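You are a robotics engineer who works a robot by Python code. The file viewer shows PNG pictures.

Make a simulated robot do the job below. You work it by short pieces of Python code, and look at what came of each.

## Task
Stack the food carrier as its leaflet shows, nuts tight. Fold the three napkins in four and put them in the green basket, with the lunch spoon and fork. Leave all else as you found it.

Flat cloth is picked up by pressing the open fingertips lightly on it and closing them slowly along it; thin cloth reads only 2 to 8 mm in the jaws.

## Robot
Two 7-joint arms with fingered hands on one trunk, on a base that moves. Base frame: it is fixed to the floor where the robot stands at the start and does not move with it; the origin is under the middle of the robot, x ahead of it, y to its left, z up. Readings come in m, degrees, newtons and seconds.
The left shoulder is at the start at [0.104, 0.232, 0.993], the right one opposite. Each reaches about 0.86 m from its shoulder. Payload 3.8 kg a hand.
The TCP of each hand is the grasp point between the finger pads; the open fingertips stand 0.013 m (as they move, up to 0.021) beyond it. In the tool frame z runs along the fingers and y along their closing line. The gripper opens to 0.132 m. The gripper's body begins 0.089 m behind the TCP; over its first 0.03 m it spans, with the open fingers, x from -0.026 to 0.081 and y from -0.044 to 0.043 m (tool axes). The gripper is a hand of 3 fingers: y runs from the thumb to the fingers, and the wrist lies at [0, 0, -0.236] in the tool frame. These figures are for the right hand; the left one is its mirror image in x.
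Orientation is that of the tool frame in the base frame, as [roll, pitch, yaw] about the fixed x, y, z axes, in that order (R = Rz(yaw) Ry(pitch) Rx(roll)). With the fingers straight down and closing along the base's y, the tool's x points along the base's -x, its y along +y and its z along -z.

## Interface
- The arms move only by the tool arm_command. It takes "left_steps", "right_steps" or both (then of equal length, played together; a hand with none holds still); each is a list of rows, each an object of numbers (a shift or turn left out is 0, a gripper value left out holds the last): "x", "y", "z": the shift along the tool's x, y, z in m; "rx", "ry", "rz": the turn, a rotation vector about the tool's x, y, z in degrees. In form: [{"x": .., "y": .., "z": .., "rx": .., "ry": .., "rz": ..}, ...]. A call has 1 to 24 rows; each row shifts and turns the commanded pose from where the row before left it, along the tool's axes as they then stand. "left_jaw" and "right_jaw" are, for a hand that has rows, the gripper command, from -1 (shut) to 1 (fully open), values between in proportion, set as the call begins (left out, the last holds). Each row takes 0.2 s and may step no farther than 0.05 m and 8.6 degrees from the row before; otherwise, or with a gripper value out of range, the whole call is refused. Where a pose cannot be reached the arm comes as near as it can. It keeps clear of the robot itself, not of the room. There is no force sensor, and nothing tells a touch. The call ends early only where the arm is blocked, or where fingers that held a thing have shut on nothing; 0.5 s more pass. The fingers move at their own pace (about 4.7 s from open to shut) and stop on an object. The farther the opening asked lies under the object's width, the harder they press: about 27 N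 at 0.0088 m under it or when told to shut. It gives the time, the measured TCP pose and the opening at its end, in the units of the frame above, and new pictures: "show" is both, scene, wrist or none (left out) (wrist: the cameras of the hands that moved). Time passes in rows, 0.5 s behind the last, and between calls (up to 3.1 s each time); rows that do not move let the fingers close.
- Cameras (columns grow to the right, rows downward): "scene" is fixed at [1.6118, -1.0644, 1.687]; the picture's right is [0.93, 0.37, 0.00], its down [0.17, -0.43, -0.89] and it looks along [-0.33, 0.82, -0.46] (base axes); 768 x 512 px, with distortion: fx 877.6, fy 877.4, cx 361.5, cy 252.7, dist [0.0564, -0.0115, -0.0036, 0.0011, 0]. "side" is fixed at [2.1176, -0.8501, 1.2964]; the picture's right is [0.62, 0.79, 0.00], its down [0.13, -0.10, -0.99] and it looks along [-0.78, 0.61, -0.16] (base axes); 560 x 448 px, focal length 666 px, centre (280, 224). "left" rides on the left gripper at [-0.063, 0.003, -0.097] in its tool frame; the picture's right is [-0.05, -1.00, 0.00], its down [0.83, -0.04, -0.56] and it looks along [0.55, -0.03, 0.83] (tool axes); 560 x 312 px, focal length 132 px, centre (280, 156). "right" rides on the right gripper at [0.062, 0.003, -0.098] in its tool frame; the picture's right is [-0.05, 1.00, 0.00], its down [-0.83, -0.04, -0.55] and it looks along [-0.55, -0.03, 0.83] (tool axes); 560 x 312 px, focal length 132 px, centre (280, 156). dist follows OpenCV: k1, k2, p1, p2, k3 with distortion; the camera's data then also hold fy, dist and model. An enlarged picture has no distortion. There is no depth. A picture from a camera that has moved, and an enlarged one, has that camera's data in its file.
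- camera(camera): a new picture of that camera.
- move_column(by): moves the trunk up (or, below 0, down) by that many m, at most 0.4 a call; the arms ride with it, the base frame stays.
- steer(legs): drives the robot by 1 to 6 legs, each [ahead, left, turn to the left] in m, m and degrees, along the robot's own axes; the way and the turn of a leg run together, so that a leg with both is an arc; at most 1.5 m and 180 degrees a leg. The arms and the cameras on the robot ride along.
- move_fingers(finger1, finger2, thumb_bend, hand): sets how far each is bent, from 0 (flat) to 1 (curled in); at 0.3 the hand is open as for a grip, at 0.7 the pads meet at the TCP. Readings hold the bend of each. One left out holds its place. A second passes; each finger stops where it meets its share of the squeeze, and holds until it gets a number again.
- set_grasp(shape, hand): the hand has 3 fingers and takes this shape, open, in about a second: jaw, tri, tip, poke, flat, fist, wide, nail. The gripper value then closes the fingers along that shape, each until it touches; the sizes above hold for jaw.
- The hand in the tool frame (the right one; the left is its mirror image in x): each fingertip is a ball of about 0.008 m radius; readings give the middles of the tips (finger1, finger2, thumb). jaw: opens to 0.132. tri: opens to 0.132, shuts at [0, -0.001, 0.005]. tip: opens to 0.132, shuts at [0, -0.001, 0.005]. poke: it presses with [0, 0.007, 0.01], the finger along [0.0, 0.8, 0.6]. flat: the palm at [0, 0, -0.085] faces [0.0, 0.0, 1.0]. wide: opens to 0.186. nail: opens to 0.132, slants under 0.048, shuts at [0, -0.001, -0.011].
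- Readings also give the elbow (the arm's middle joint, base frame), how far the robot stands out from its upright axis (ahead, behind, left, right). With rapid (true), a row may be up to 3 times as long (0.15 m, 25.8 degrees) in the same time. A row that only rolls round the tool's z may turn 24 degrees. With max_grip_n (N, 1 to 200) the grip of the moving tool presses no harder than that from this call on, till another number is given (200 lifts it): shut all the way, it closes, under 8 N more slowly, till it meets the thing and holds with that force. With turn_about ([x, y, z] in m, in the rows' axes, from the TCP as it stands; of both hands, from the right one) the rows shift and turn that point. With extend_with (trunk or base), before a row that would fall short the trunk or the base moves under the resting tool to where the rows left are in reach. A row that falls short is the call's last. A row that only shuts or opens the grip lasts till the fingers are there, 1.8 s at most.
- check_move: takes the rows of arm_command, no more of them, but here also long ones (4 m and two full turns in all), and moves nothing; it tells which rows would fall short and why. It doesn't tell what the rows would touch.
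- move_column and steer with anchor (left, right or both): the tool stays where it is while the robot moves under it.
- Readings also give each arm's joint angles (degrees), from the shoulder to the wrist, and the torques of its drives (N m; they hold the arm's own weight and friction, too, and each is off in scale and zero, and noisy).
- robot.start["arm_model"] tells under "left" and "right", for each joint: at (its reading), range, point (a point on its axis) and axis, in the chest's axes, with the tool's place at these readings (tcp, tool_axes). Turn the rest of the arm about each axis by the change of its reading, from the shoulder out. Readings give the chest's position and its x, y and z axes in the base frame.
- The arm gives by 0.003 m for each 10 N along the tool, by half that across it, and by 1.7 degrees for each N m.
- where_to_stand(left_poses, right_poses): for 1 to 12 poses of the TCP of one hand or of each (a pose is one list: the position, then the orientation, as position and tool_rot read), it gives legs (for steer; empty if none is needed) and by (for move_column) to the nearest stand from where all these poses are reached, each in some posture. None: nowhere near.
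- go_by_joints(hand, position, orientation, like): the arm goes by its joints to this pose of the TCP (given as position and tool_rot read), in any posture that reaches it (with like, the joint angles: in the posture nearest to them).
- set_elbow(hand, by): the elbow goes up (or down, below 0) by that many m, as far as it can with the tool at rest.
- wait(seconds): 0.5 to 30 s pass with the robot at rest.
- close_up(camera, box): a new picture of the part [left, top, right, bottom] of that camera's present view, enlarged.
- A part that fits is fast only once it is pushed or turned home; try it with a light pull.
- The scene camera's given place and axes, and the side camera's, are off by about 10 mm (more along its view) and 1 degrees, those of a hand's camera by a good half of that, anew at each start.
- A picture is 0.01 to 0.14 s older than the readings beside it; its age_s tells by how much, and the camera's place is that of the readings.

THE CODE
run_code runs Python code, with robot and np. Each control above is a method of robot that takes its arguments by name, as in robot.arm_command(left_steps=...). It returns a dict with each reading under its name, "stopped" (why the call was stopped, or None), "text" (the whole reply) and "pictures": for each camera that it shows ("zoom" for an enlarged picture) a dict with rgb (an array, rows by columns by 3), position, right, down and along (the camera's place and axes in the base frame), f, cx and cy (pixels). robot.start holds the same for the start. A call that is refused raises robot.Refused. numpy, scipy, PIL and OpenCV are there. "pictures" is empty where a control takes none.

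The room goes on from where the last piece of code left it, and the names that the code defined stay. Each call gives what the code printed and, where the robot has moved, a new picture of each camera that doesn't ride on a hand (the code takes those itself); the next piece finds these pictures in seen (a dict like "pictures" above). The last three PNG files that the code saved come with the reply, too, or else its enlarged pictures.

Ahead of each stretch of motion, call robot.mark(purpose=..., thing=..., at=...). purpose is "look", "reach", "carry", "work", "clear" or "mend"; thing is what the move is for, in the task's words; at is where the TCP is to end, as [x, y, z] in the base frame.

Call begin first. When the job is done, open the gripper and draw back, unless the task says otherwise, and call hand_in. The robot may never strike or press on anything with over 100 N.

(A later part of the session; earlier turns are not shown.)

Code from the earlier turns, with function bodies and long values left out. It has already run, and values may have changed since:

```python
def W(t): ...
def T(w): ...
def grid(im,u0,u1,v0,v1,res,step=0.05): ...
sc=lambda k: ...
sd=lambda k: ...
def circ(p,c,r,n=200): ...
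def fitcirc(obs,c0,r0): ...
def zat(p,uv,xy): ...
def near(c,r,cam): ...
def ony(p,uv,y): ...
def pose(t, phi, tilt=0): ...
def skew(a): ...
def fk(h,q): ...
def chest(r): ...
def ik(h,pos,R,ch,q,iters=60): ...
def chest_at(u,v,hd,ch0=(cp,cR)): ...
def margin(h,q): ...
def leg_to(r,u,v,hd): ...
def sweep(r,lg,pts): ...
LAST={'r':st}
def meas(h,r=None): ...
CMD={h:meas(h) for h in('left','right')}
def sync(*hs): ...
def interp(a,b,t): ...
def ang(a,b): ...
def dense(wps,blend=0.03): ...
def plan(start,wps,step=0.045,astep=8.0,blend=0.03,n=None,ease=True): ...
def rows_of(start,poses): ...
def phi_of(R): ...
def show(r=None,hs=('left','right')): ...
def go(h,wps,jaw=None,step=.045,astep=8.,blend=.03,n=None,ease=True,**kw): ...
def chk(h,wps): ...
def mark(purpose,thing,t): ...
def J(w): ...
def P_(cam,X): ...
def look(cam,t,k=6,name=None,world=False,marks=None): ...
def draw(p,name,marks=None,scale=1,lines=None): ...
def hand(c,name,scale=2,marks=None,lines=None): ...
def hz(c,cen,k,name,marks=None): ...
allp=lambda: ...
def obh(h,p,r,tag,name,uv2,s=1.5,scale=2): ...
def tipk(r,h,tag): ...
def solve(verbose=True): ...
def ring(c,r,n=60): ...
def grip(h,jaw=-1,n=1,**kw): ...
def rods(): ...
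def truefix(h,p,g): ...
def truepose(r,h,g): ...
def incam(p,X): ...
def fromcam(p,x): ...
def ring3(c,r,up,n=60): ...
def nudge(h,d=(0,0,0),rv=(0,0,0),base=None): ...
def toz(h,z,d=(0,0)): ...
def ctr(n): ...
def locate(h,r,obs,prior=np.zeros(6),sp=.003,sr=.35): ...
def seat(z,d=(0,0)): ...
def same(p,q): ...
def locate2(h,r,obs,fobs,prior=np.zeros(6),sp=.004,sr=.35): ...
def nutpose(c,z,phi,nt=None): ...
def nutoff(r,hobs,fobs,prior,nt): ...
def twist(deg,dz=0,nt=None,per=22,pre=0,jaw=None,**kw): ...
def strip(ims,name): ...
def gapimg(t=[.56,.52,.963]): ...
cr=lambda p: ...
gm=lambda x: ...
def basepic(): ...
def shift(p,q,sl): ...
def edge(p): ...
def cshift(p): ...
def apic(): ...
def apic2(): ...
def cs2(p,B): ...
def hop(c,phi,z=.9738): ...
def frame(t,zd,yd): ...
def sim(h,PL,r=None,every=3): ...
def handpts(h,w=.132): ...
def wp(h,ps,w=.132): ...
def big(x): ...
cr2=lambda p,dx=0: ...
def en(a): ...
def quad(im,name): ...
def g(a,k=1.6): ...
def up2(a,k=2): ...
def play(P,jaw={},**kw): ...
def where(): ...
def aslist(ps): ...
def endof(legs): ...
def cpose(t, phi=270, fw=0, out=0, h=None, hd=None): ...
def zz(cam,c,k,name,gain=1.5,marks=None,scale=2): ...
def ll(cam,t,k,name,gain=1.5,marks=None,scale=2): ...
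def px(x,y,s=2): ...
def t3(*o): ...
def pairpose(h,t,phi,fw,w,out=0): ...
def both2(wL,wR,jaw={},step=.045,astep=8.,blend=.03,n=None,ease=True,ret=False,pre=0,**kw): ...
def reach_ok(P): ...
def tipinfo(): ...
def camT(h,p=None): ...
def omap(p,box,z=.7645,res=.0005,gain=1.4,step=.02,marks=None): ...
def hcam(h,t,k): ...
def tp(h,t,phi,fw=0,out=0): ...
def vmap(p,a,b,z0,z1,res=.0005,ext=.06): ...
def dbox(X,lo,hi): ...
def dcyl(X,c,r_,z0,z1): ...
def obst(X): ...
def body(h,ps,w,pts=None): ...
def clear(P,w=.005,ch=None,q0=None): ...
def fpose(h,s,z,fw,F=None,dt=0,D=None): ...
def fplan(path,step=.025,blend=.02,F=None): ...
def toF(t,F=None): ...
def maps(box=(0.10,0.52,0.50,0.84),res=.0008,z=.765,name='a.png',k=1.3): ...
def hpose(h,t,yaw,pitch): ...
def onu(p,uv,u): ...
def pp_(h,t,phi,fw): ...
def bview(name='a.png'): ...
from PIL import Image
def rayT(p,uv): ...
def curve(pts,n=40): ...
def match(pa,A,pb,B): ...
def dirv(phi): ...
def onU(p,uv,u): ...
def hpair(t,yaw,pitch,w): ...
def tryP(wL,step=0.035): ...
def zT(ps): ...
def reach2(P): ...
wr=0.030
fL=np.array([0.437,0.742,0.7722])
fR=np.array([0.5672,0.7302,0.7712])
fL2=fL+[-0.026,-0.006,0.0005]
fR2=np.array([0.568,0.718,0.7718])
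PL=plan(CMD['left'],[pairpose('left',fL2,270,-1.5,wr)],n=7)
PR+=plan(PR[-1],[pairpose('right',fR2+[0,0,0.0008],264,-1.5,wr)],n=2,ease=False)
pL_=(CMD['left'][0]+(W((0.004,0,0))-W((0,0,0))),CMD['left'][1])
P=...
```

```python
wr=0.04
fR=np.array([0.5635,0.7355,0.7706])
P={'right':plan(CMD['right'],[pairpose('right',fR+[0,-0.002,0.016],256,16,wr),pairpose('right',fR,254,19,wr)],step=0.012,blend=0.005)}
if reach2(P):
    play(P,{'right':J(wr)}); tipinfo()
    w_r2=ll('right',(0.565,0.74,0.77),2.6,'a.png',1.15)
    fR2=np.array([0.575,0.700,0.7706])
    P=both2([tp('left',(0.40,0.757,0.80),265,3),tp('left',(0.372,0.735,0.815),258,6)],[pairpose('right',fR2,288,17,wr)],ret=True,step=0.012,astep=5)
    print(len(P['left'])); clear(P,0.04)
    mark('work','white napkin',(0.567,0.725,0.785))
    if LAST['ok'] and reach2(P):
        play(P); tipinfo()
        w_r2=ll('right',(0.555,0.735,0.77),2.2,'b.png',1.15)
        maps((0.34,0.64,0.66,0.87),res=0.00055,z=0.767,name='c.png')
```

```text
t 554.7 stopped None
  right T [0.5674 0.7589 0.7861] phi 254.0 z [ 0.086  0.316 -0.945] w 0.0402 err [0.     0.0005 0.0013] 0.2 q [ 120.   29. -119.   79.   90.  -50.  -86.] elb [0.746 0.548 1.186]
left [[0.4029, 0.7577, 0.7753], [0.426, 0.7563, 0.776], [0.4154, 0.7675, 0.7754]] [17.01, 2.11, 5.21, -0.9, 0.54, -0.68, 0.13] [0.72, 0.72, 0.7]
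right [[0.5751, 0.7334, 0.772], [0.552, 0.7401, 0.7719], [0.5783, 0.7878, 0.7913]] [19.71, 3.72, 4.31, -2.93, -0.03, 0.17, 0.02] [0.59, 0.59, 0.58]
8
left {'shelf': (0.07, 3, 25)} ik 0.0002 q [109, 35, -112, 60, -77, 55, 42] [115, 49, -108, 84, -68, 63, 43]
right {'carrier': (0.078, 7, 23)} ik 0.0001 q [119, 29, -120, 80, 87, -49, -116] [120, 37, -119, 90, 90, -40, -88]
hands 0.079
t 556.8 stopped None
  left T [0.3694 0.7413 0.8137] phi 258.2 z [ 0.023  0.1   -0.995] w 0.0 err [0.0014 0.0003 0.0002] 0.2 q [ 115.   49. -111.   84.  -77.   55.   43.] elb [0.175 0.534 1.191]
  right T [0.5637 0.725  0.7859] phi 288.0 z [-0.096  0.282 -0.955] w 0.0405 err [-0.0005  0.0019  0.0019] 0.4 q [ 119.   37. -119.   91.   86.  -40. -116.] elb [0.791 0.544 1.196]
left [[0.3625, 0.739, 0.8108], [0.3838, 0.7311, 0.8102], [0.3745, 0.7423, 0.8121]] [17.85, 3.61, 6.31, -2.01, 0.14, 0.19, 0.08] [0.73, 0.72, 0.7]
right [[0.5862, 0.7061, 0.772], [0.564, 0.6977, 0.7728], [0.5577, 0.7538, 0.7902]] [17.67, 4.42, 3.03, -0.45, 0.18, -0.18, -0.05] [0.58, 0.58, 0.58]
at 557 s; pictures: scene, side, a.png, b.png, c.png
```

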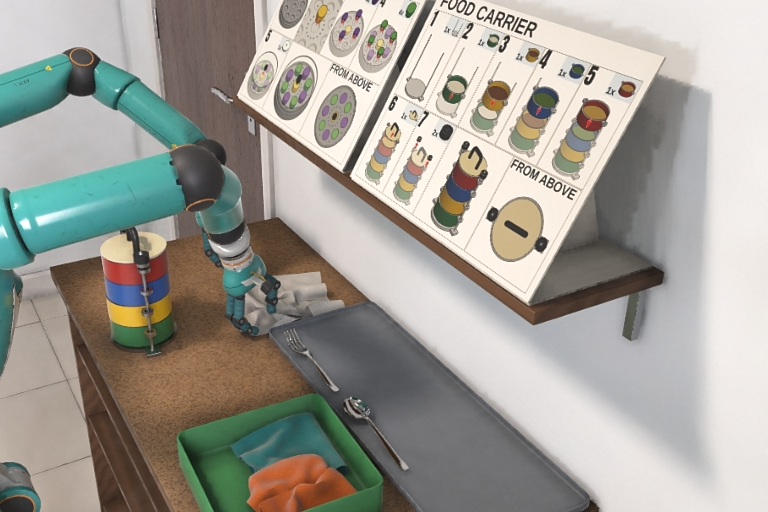

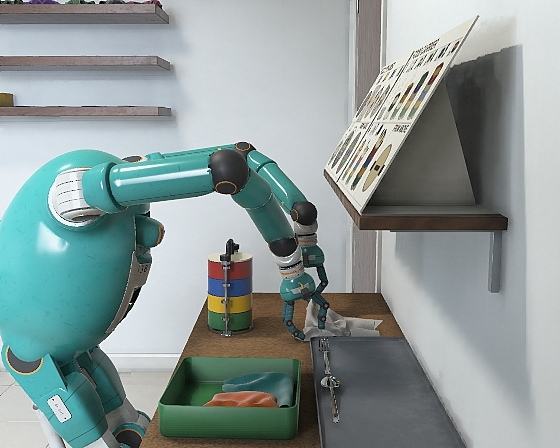

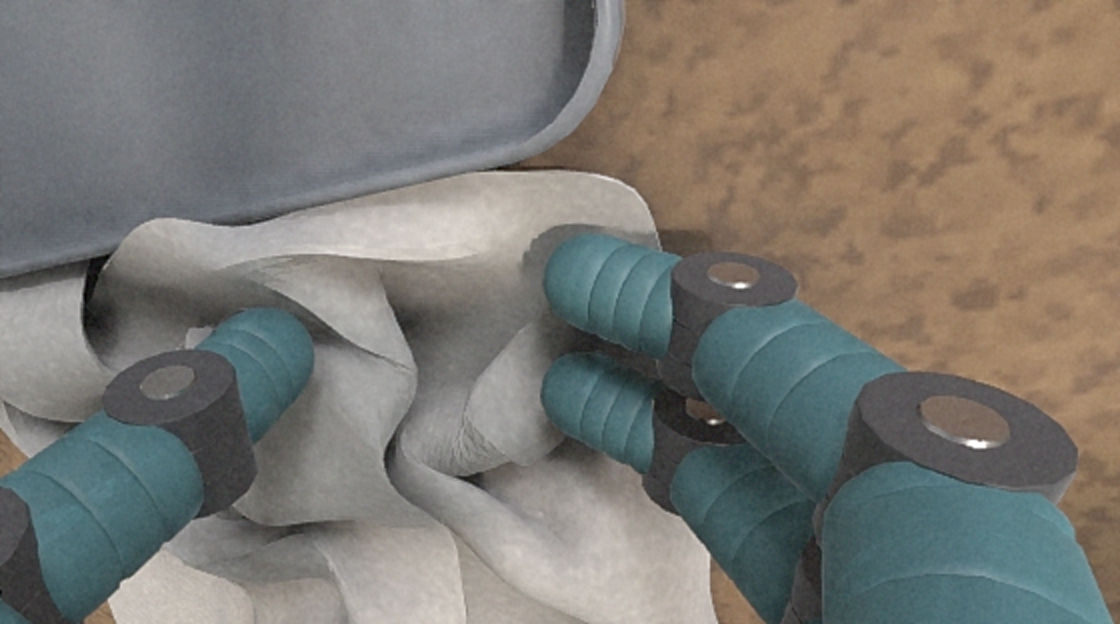

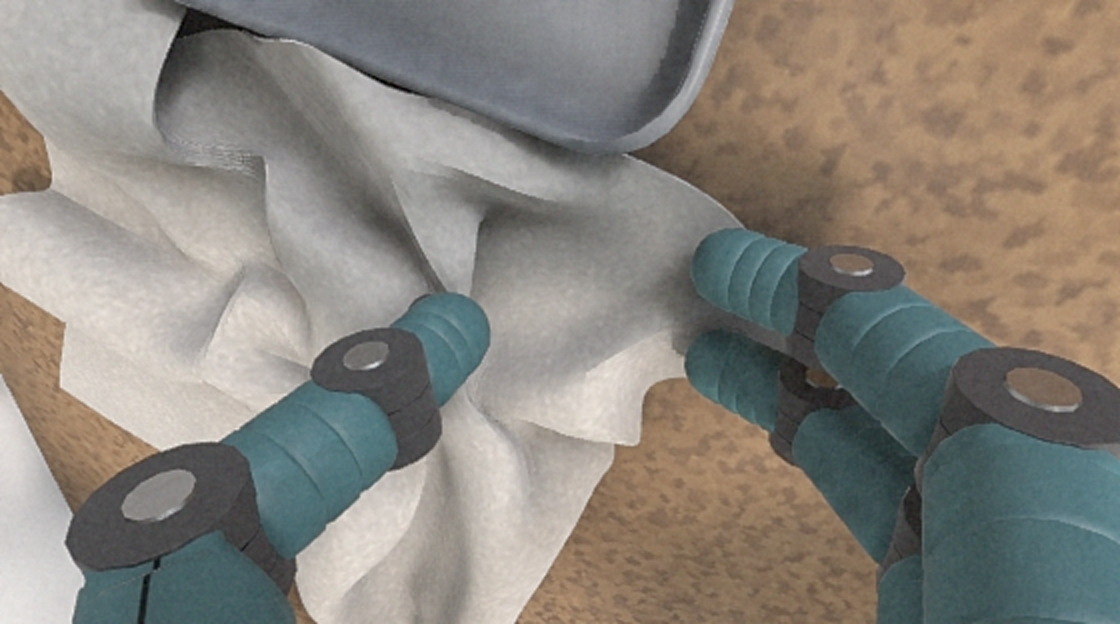

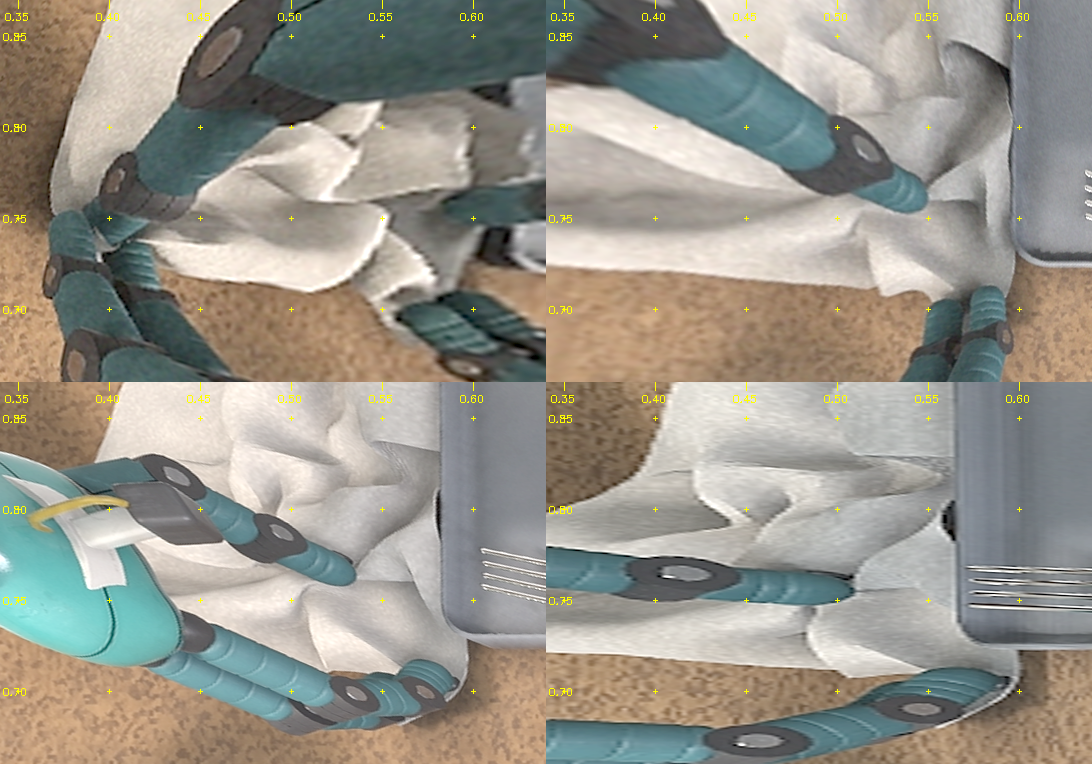

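```python
wr=0.036
fR=np.array([0.576,0.714,0.7706])
mark('reach','white napkin',(0.56,0.735,0.776))
P={'right':plan(CMD['right'],[pairpose('right',(0.575,0.703,0.783),291,14,0.04),pairpose('right',fR+[0,0,0.011],307,2,wr),pairpose('right',fR,307,-1,wr)],step=0.012,astep=5,blend=0.004)}
print(len(P['right'])); clear(P,0.04)
if reach2(P):
    play(P,{'right':J(wr)}); tipinfo()
    w_r2=ll('right',(0.56,0.735,0.77),2.8,'a.png',1.15)
    w_s2=ll('scene',(0.565,0.725,0.775),14,'b.png',1.15,scale=1.5)
```

```text
7
right {} ik 0.0 q [112, 28, -118, 63, 91, -62, -165] [119, 37, -109, 89, 112, -42, -122]
STOPPED stopped in row 4 (right hand): the held thing left the tool; the commanded pose is now the measured one ['right']
time: 558.0
left_position: [0.7545, 0.342, 0.8138]
left_tool_rot: [-174.1, -0.1, -50.8]
left_width: 0.0
left_shape: jaw
left_bend: [0.73, 0.72, 0.7]
left_fingertips: [[-0.0114, -0.0009, 0.0045], [0.011, 0.0025, 0.0048], [-0.0004, -0.0067, 0.0038]]
left_joint angles: [115.1, 49.0, -111.0, 83.6, -76.8, 55.3, 42.6]
left_joint torques: [17.96, 3.76, 5.94, -2.1, 0.04, 0.08, 0.08]
left_elbow: [0.4729, 0.304, 1.1911]
right_position: [0.8956, 0.2133, 0.7914]
right_tool_rot: [-171.5, -0.5, -10.7]
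right_width: 0.0356
right_shape: jaw
right_bend: [0.59, 0.59, 0.59]
right_fingertips: [[0.0115, 0.0254, 0.0052], [-0.0119, 0.0261, 0.0048], [0.0, -0.0272, 0.004]]
right_joint angles: [116.1, 35.1, -112.2, 79.3, 102.6, -50.5, -144.7]
right_joint torques: [21.02, 4.94, 5.64, -2.8, -0.01, 0.1, -0.08]
right_elbow: [0.953, -0.0691, 1.178]
right joints allow a turn about the tool's z of: [340.0, -20.0]
trunk travel left (down, up): [-0.425, 0.057]
robot x, y, heading: [0.498, -0.2002, 50.3]
stands out: [0.63, 0.28, 0.42, 0.34]
chest position: [0.514, -0.1811, 1.1277]
chest axes: [[0.599, 0.7233, -0.3436], [-0.7702, 0.6378, 0.0], [0.2191, 0.2646, 0.9391]]
stopped in row 4 (right hand): the held thing left the tool; the commanded pose is now the measured one
t 558.0 stopped stopped in row 4 (right hand): the held thing left the tool; the commanded pose is now the measured one
  right T [0.5605 0.7304 0.7914] phi 298.5 z [-0.063  0.134 -0.989] w 0.0356 err [0. 0. 0.] 0.0 q [ 116.   35. -112.   79.  103.  -50. -145.] elb [0.783 0.547 1.178]
left [[0.363, 0.7389, 0.8109], [0.3842, 0.7311, 0.8103], [0.3749, 0.7422, 0.8122]] [17.96, 3.76, 5.94, -2.1, 0.04, 0.08, 0.08] [0.73, 0.72, 0.7]
right [[0.5853, 0.7154, 0.7822], [0.565, 0.7037, 0.7823], [0.5504, 0.7555, 0.7911]] [21.02, 4.94, 5.64, -2.8, -0.01, 0.1, -0.08] [0.59, 0.59, 0.59]
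at 558 s; pictures: scene, side, a.png, b.png
```

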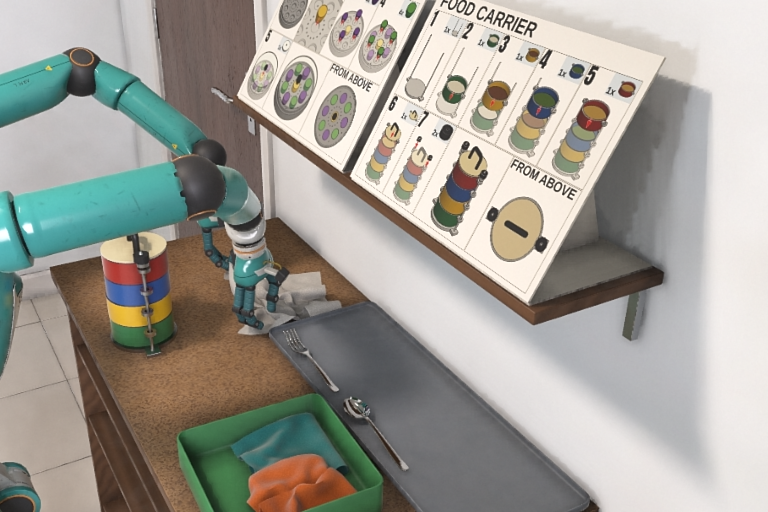

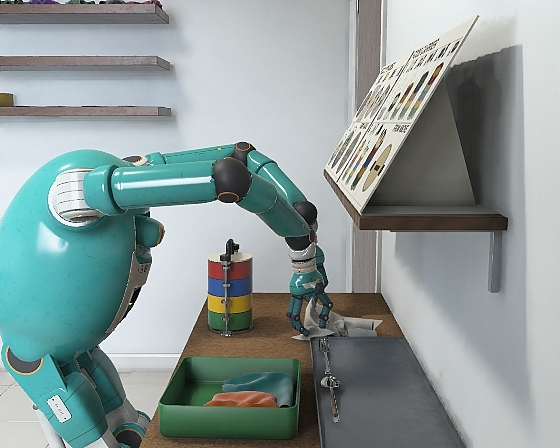

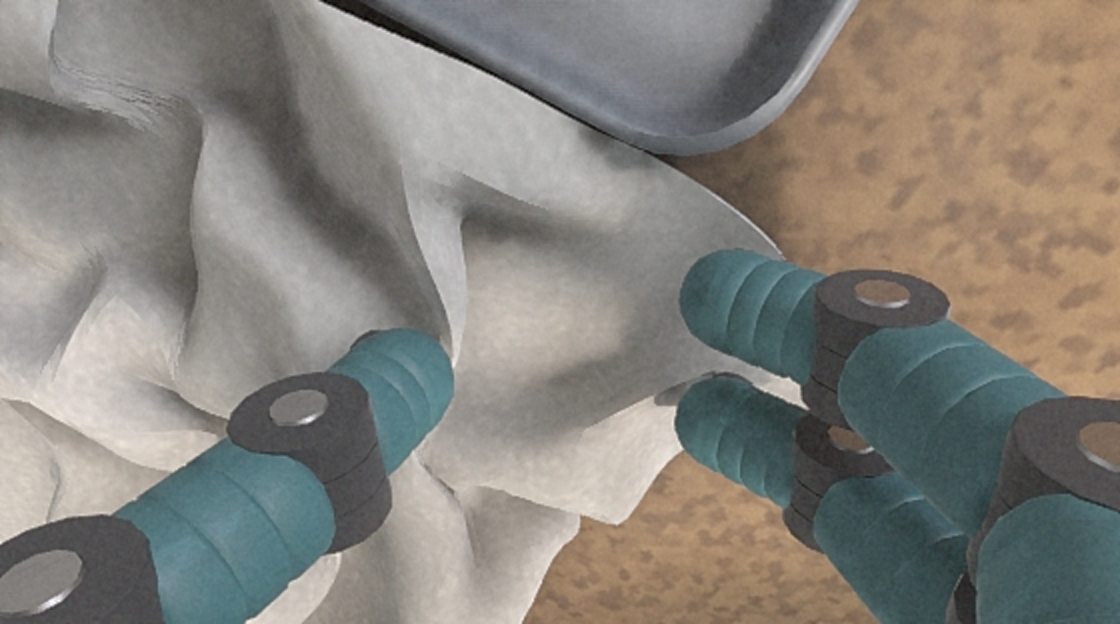

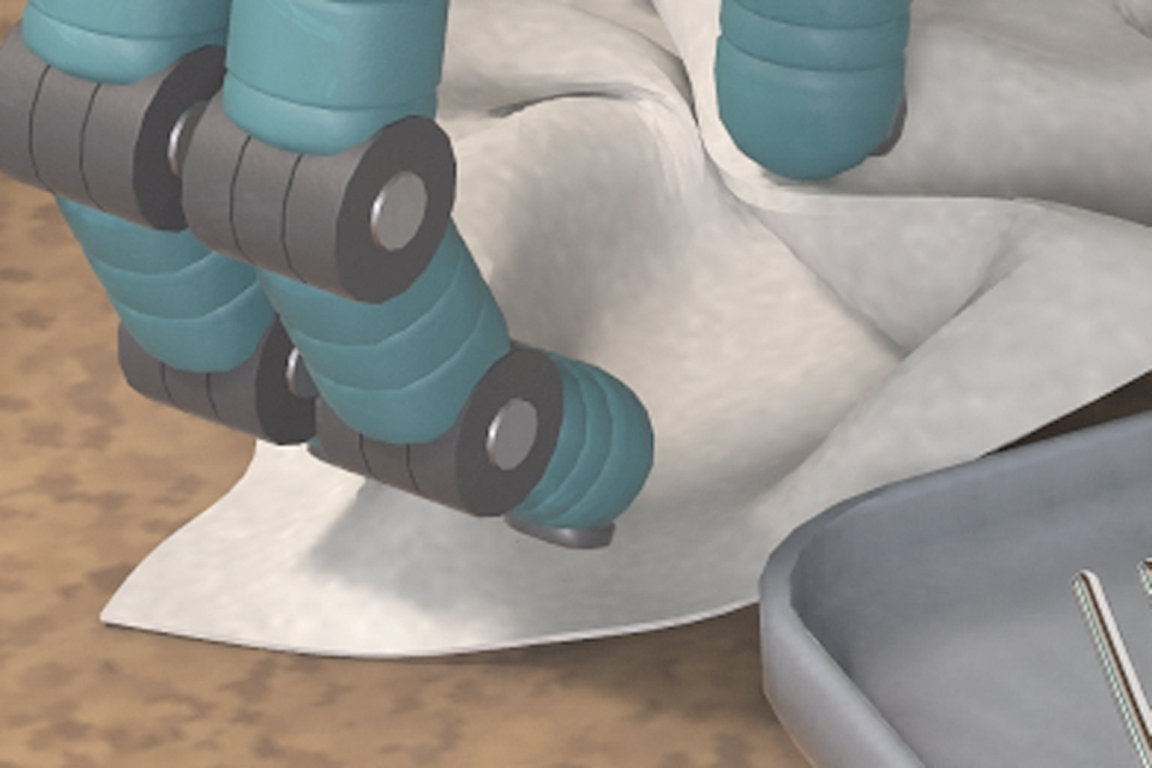

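```python
w_r3=ll('right',(0.56,0.73,0.77),2.4,'c.png',1.15)
Image.fromarray(np.concatenate([np.array(omap(w_r3,(0.51,0.61,0.675,0.785),z=0.766,res=0.0002,step=0.01,gain=1.2)),np.array(omap(w_s2,(0.51,0.61,0.675,0.785),z=0.766,res=0.0002,step=0.01,gain=1.1))],1)).save('a.png')
```

```text
at 558 s; pictures: c.png, a.png
```

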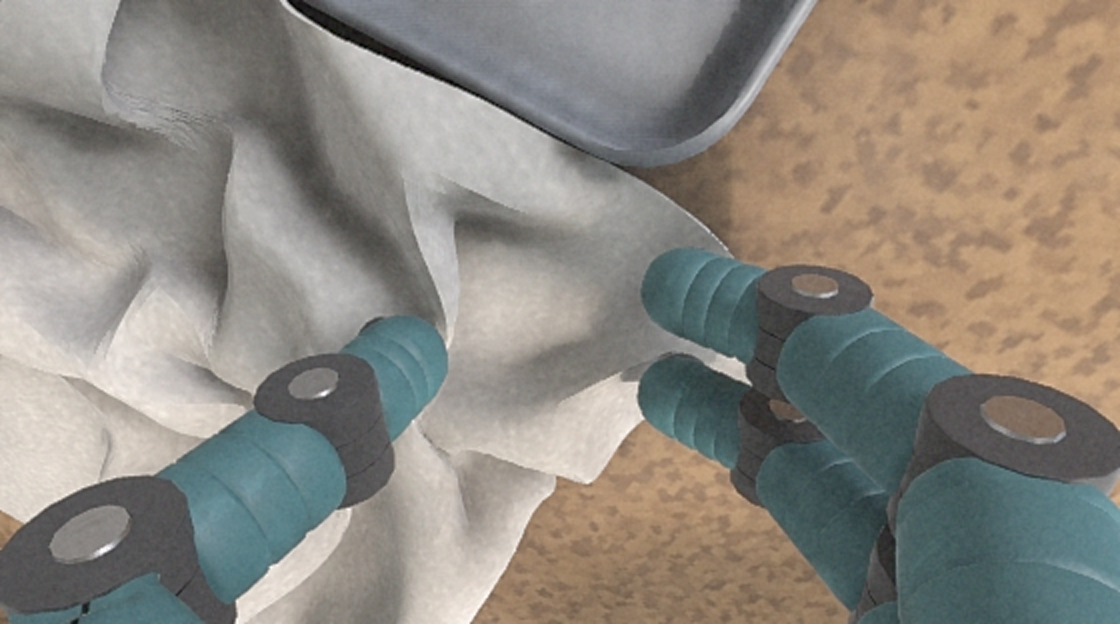

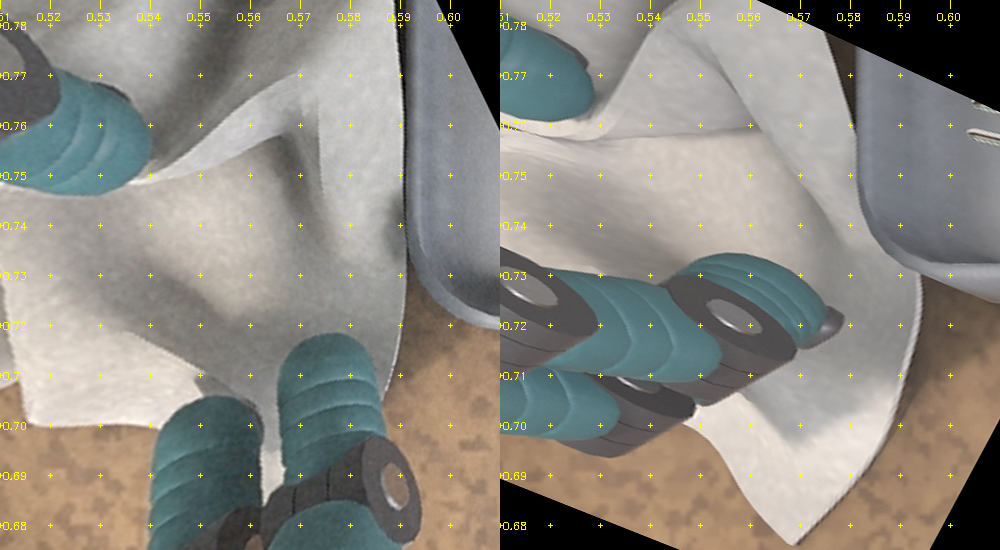

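```python
tipinfo()
```

```text
left [[0.363, 0.7389, 0.8109], [0.3842, 0.7311, 0.8103], [0.3749, 0.7422, 0.8122]] [17.96, 3.76, 5.94, -2.1, 0.04, 0.08, 0.08] [0.73, 0.72, 0.7]
right [[0.5853, 0.7154, 0.7822], [0.565, 0.7037, 0.7823], [0.5504, 0.7555, 0.7911]] [21.02, 4.94, 5.64, -2.8, -0.01, 0.1, -0.08] [0.59, 0.59, 0.59]
at 558 s; pictures: none, as the robot has not moved
```

```python
M=maps(box=(0.46,0.66,0.62,0.82),res=.0004,z=.768,name='a.png',k=1.0)
p=hand('right','b.png')
print(robot.camera(camera='right')['pictures']['right'].keys())
```

```text
dict_keys(['position', 'right', 'down', 'along', 'f', 'cx', 'cy', 'age_s', 'rgb'])
at 558 s; pictures: a.png, b.png
```

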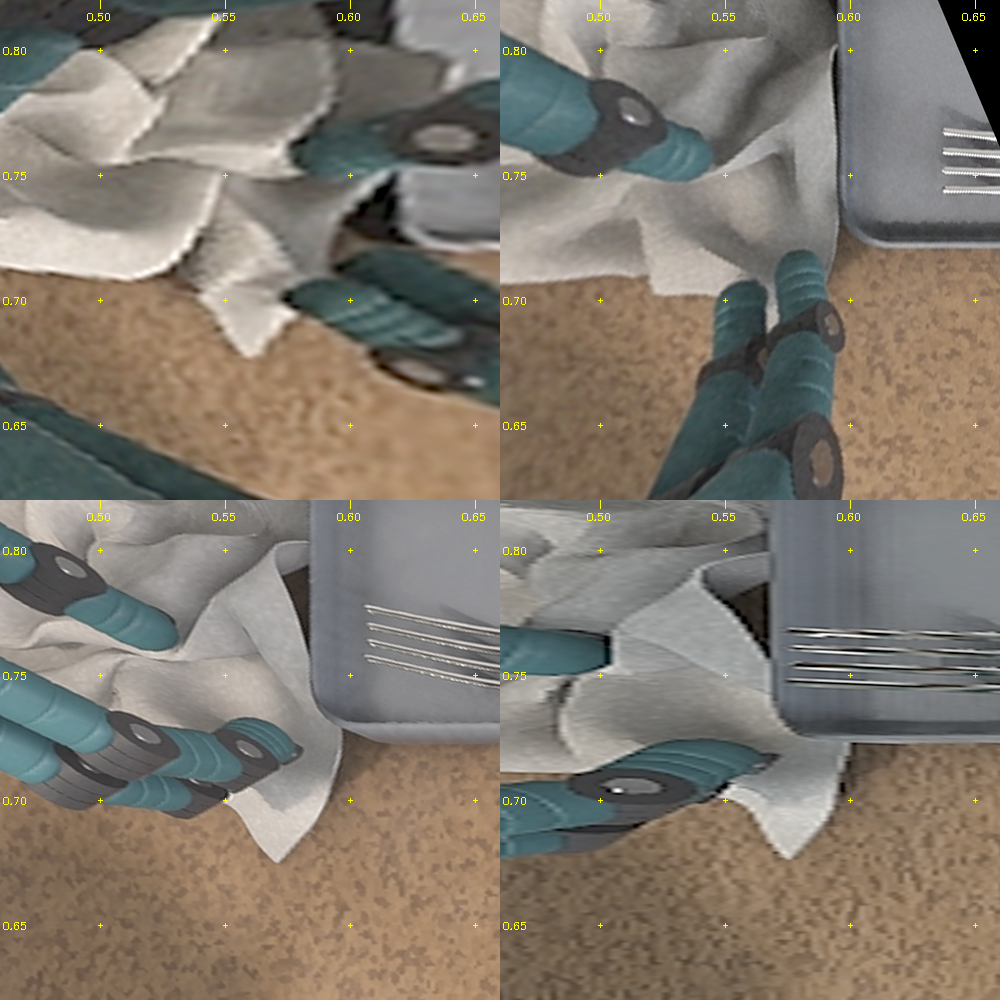

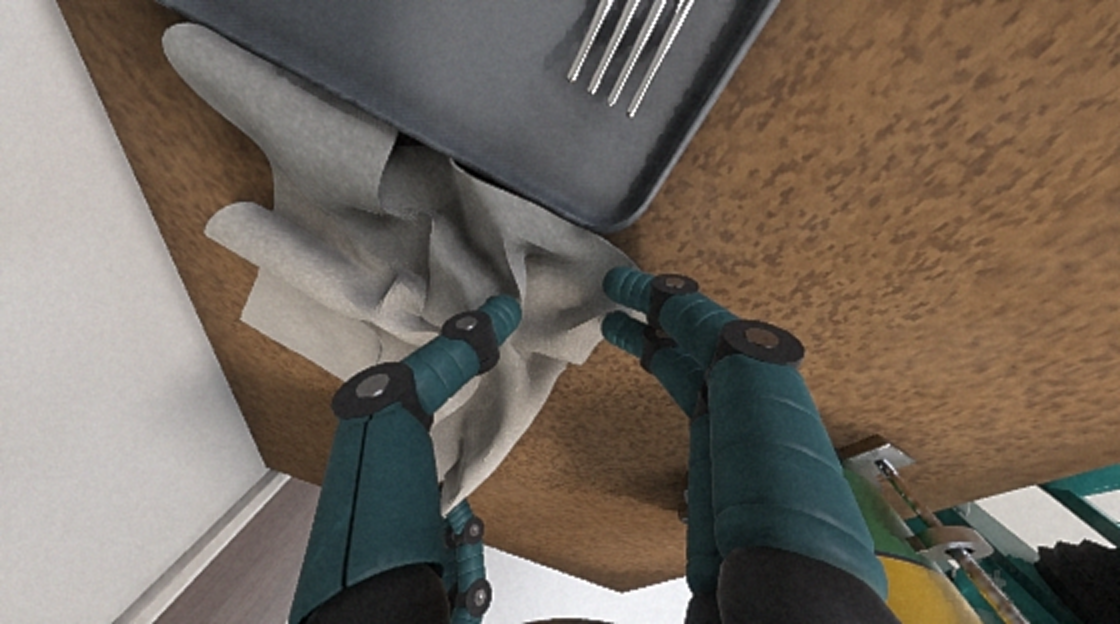

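```python
w=LAST['r']['right_opening'] if 'right_opening' in LAST['r'] else None
print([k for k in LAST['r'].keys()], w)
w=0.0356
A=pairpose('right',(0.572,0.7025,0.779),297,1,w)
B=pairpose('right',(0.572,0.7025,0.7706),297,-1,w)
P={'right':plan(CMD['right'],[A,B],step=.008,astep=4,blend=.004)}
print(len(P['right']));print(reach_ok(P))
```

```text
['stopped', 'text', 'time', 'left_position', 'left_tool_rot', 'left_width', 'left_shape', 'left_bend', 'left_fingertips', 'left_joint angles', 'left_joint torques', 'left_elbow', 'right_position', 'right_tool_rot', 'right_width', 'right_shape', 'right_bend', 'right_fingertips', 'right_joint angles', 'right_joint torques', 'right_elbow', "right joints allow a turn about the tool's z of", 'trunk travel left (down, up)', 'robot x, y, heading', 'stands out', 'chest position', 'chest axes', 'stopped in row 4 (right hand)', 'pictures'] None
4
True
at 558 s; pictures: scene, side
```

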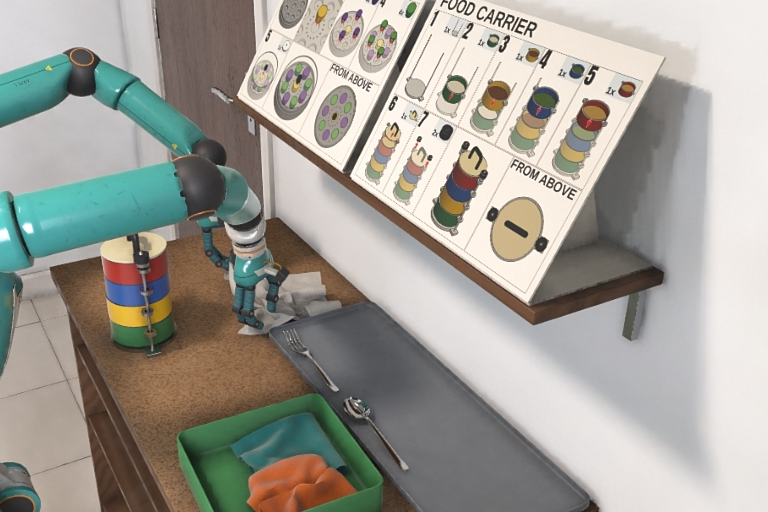

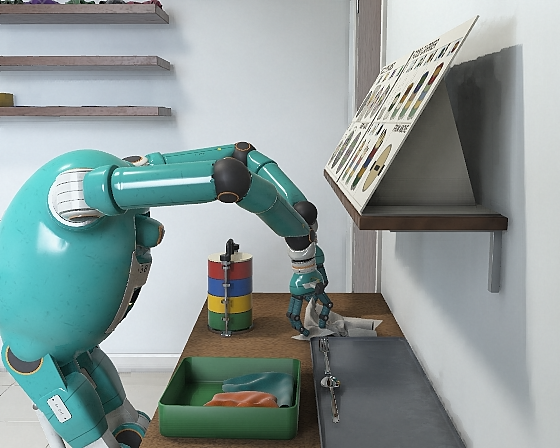

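```python
mark('reach','white napkin',(0.56,0.725,0.775))
r=play(P);tipinfo();print(r['right_width'])
M=maps(box=(0.46,0.66,0.62,0.82),res=.0004,z=.768,name='a.png',k=1.0)
```

```text
t 559.3 stopped None
  right T [0.5566 0.7255 0.7789] phi 297.1 z [ 0.009 -0.009 -1.   ] w 0.0362 err [-0.0007  0.0009  0.0034] 0.4 q [ 113.   29. -109.   66.  110.  -62. -153.] elb [0.754 0.551 1.15 ]
left [[0.3626, 0.7384, 0.8111], [0.3839, 0.7305, 0.8105], [0.3745, 0.7417, 0.8124]] [17.91, 3.53, 6.14, -2.29, 0.03, 0.06, 0.1] [0.73, 0.72, 0.7]
right [[0.5814, 0.7091, 0.7737], [0.5609, 0.6978, 0.774], [0.5481, 0.7493, 0.7739]] [17.69, 2.81, 3.74, -1.27, 0.27, 0.03, -0.06] [0.59, 0.59, 0.59]
0.0362
at 559 s; pictures: scene, side, a.png
```

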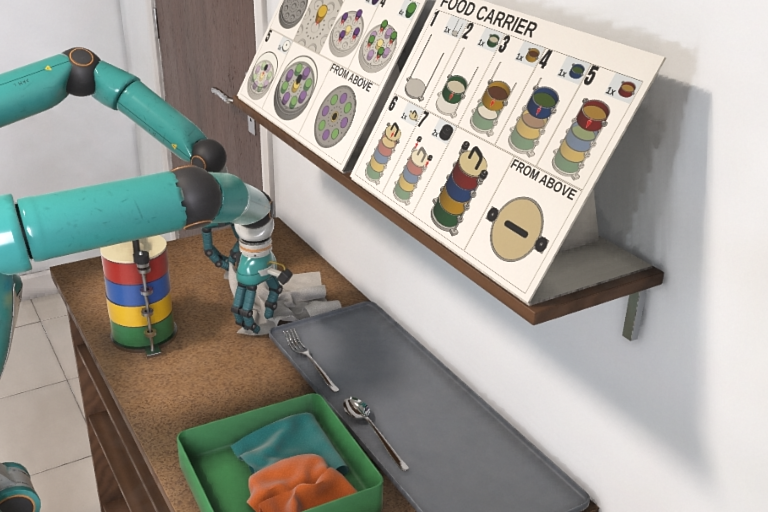

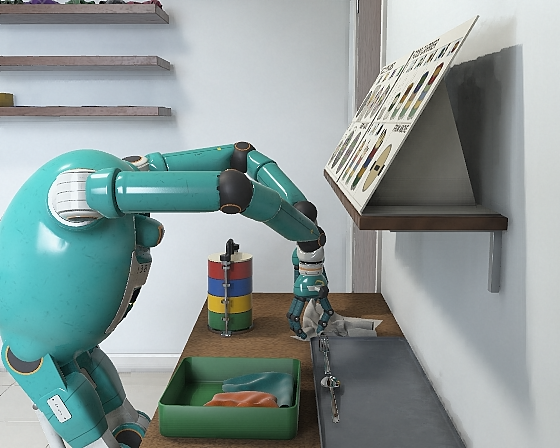

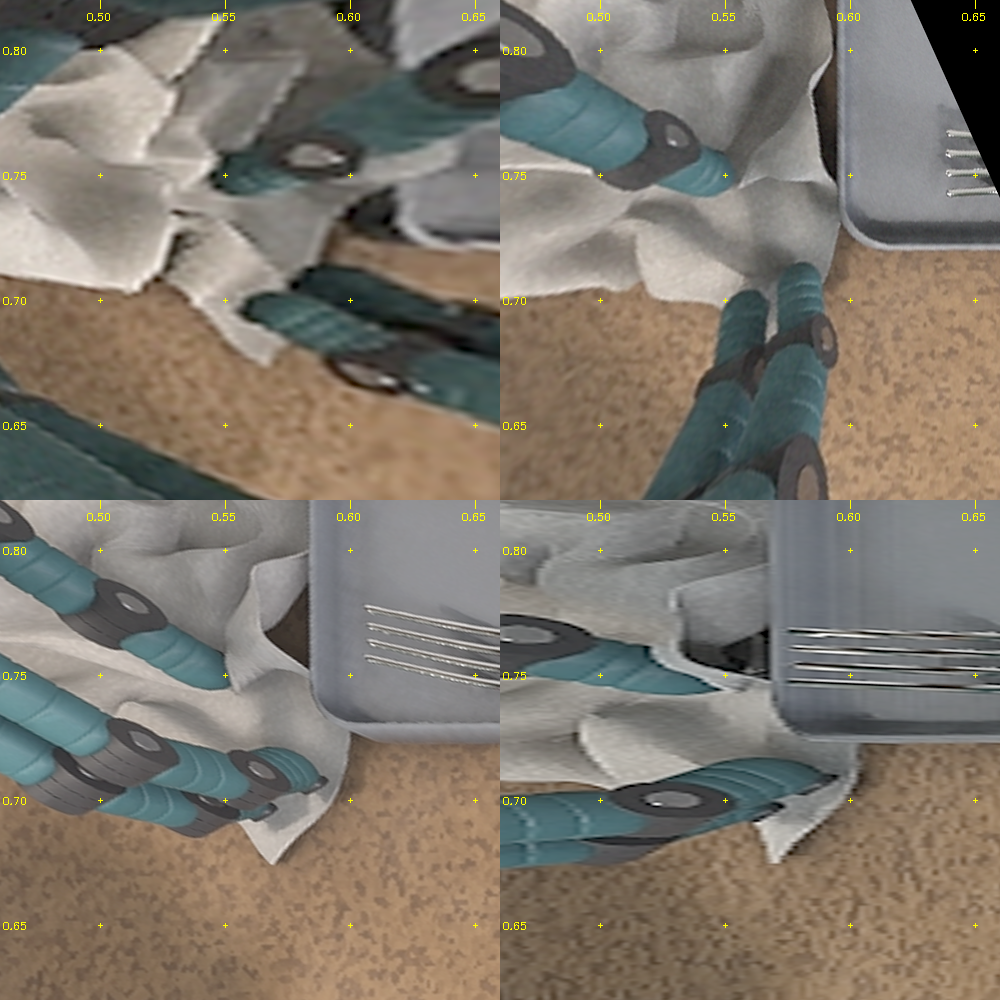

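```python
r=play({'right':[CMD['right']]*9},{'right':-1});tipinfo();print(r['right_width'])
M=maps(box=(0.46,0.66,0.62,0.82),res=.0004,z=.768,name='a.png',k=1.0)
ll('scene',(0.56,0.72,0.78),6,'b.png',1.2)
```

```text
t 562.8 stopped None
  right T [0.5565 0.7244 0.7762] phi 297.2 z [ 0.009 -0.013 -1.   ] w 0.0 err [-0.0008 -0.0002  0.0007] 0.2 q [ 112.   29. -109.   67.  110.  -62. -153.] elb [0.754 0.551 1.149]
left [[0.3624, 0.7387, 0.811], [0.3837, 0.7309, 0.8104], [0.3744, 0.7421, 0.8123]] [18.12, 3.65, 6.03, -1.94, 0.06, 0.1, 0.08] [0.73, 0.72, 0.7]
right [[0.568, 0.7334, 0.7725], [0.5507, 0.716, 0.7754], [0.5585, 0.7258, 0.7766]] [20.86, 4.76, 4.23, -2.75, -0.1, -0.1, -0.08] [0.75, 0.73, 0.75]
0.0
at 563 s; pictures: scene, side, a.png, b.png
```

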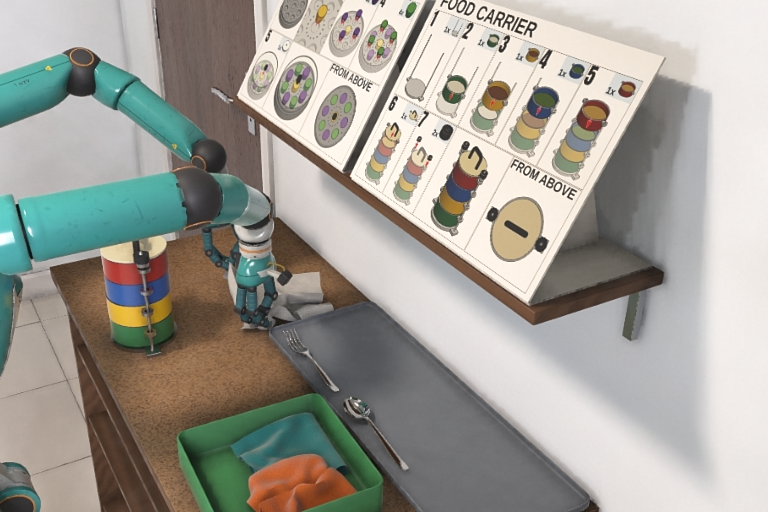

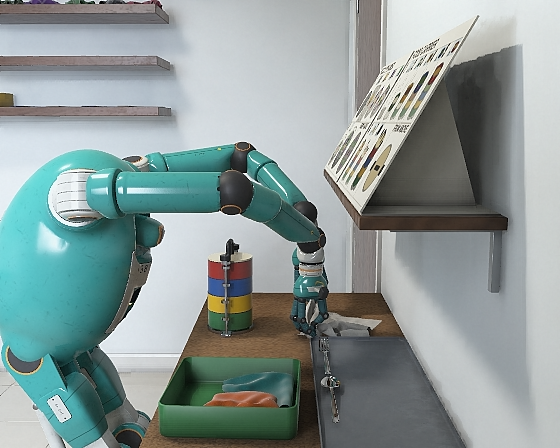

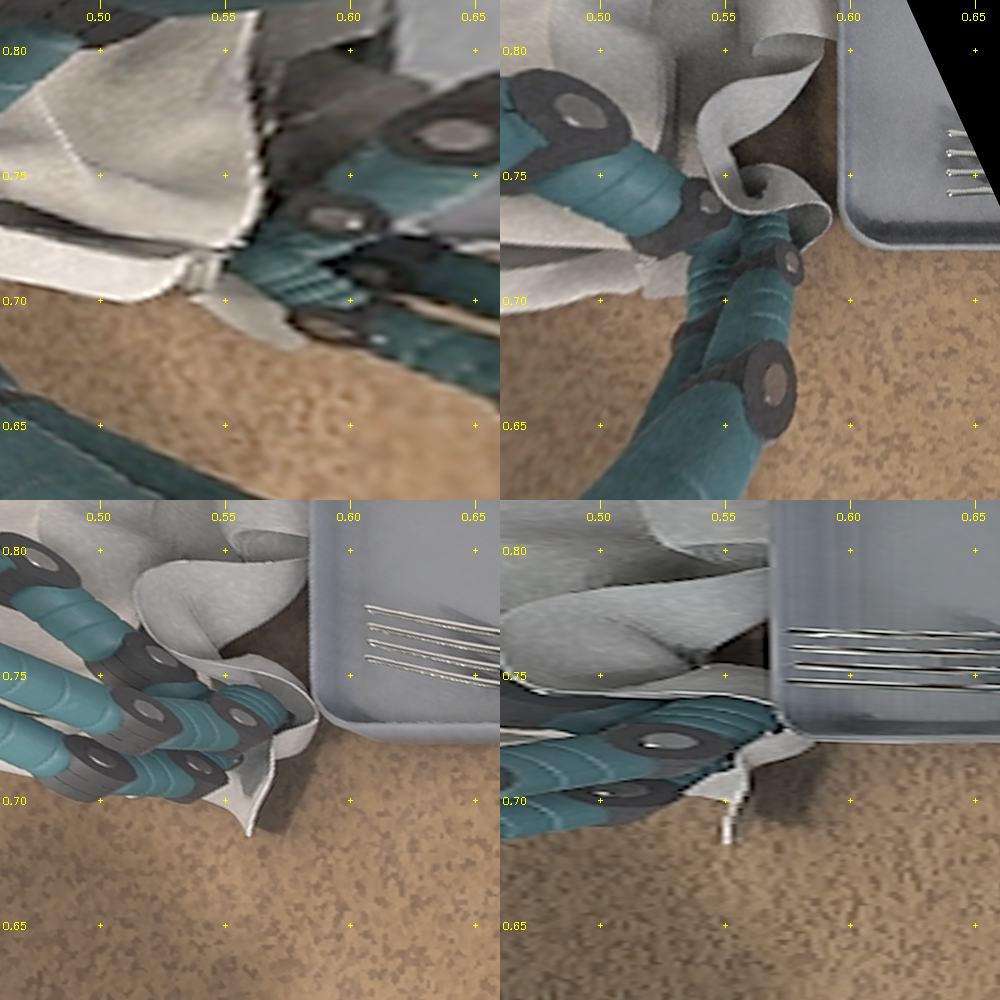

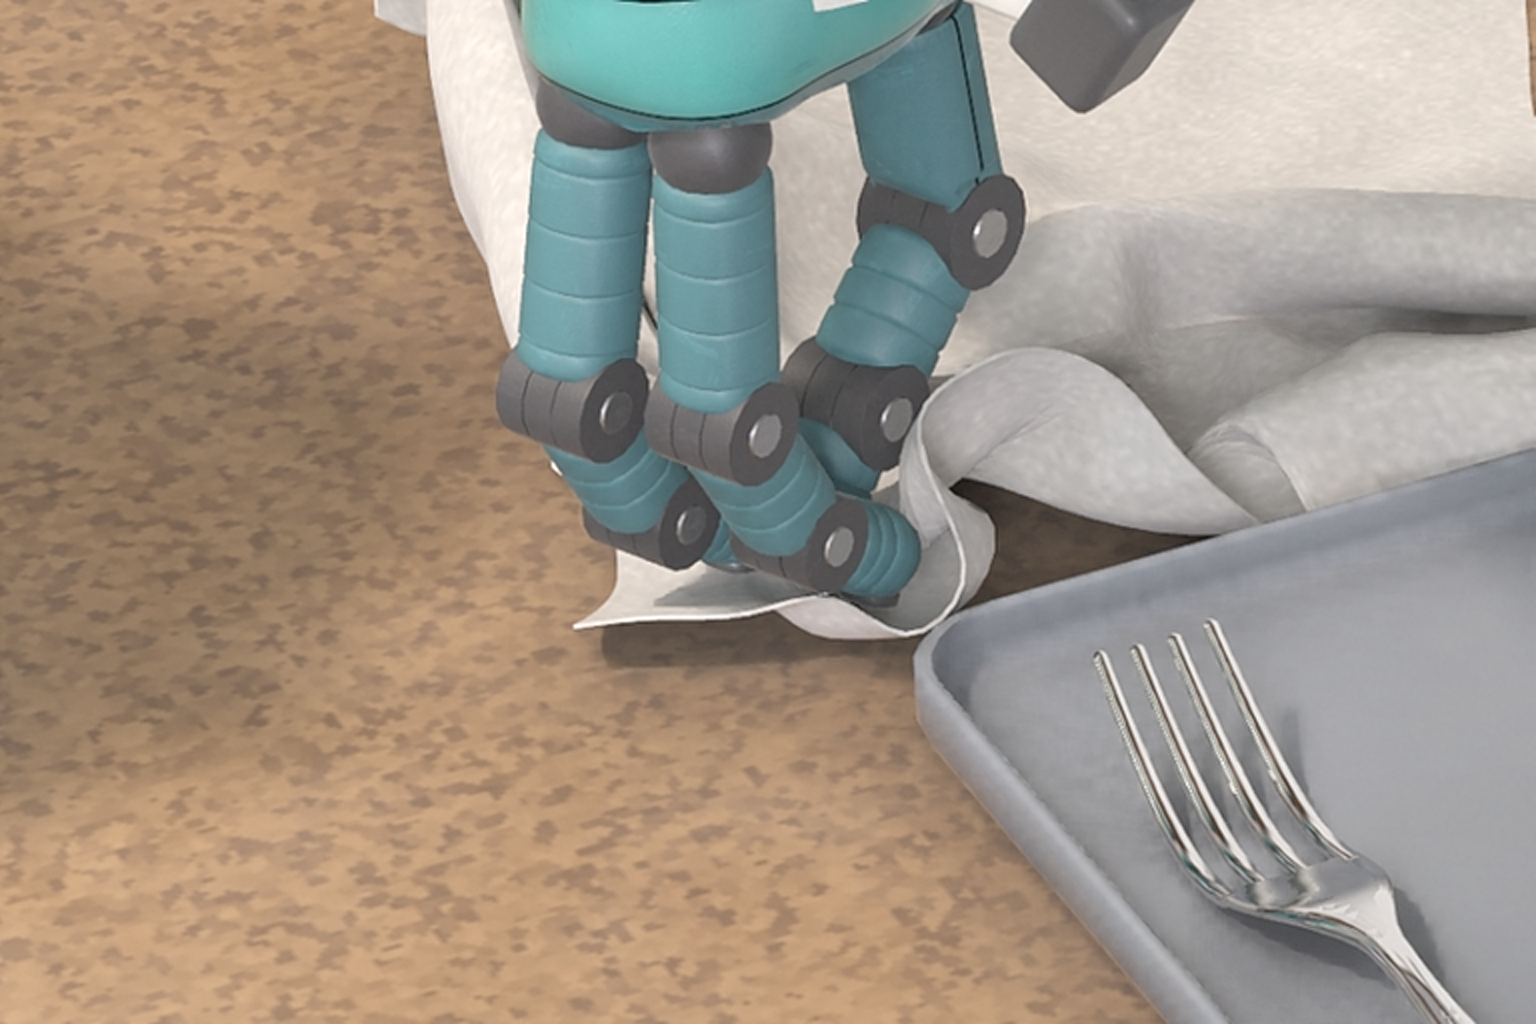

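```python
mark('carry','white napkin',(0.565,0.715,0.815))
A=tp('right',(0.558,0.723,0.79),295,0)
B=tp('right',(0.563,0.718,0.815),287,4)
r=play({'right':plan(CMD['right'],[A,B],step=.015,astep=5,blend=.006)});tipinfo()
ll('scene',(0.56,0.72,0.80),6,'b.png',1.2);ll('side',(0.56,0.72,0.80),6,'c.png',1.2);hand('left','a.png')
```

```text
t 564.1 stopped None
  right T [0.5599 0.7173 0.8155] phi 287.1 z [-0.023  0.068 -0.997] w 0.0 err [-0.0001  0.0003  0.0001] 0.2 q [ 119.   35. -112.   79.  108.  -56. -136.] elb [0.777 0.545 1.194]
left [[0.3624, 0.7387, 0.8107], [0.3837, 0.7309, 0.8101], [0.3744, 0.7421, 0.812]] [18.81, 3.63, 5.98, -1.64, 0.06, 0.07, 0.12] [0.73, 0.72, 0.7]
right [[0.5725, 0.725, 0.812], [0.5518, 0.7111, 0.8146], [0.5629, 0.717, 0.8156]] [21.07, 4.29, 5.52, -2.91, 0.02, -0.01, -0.07] [0.75, 0.73, 0.76]
at 564 s; pictures: scene, side, b.png, c.png, a.png
```

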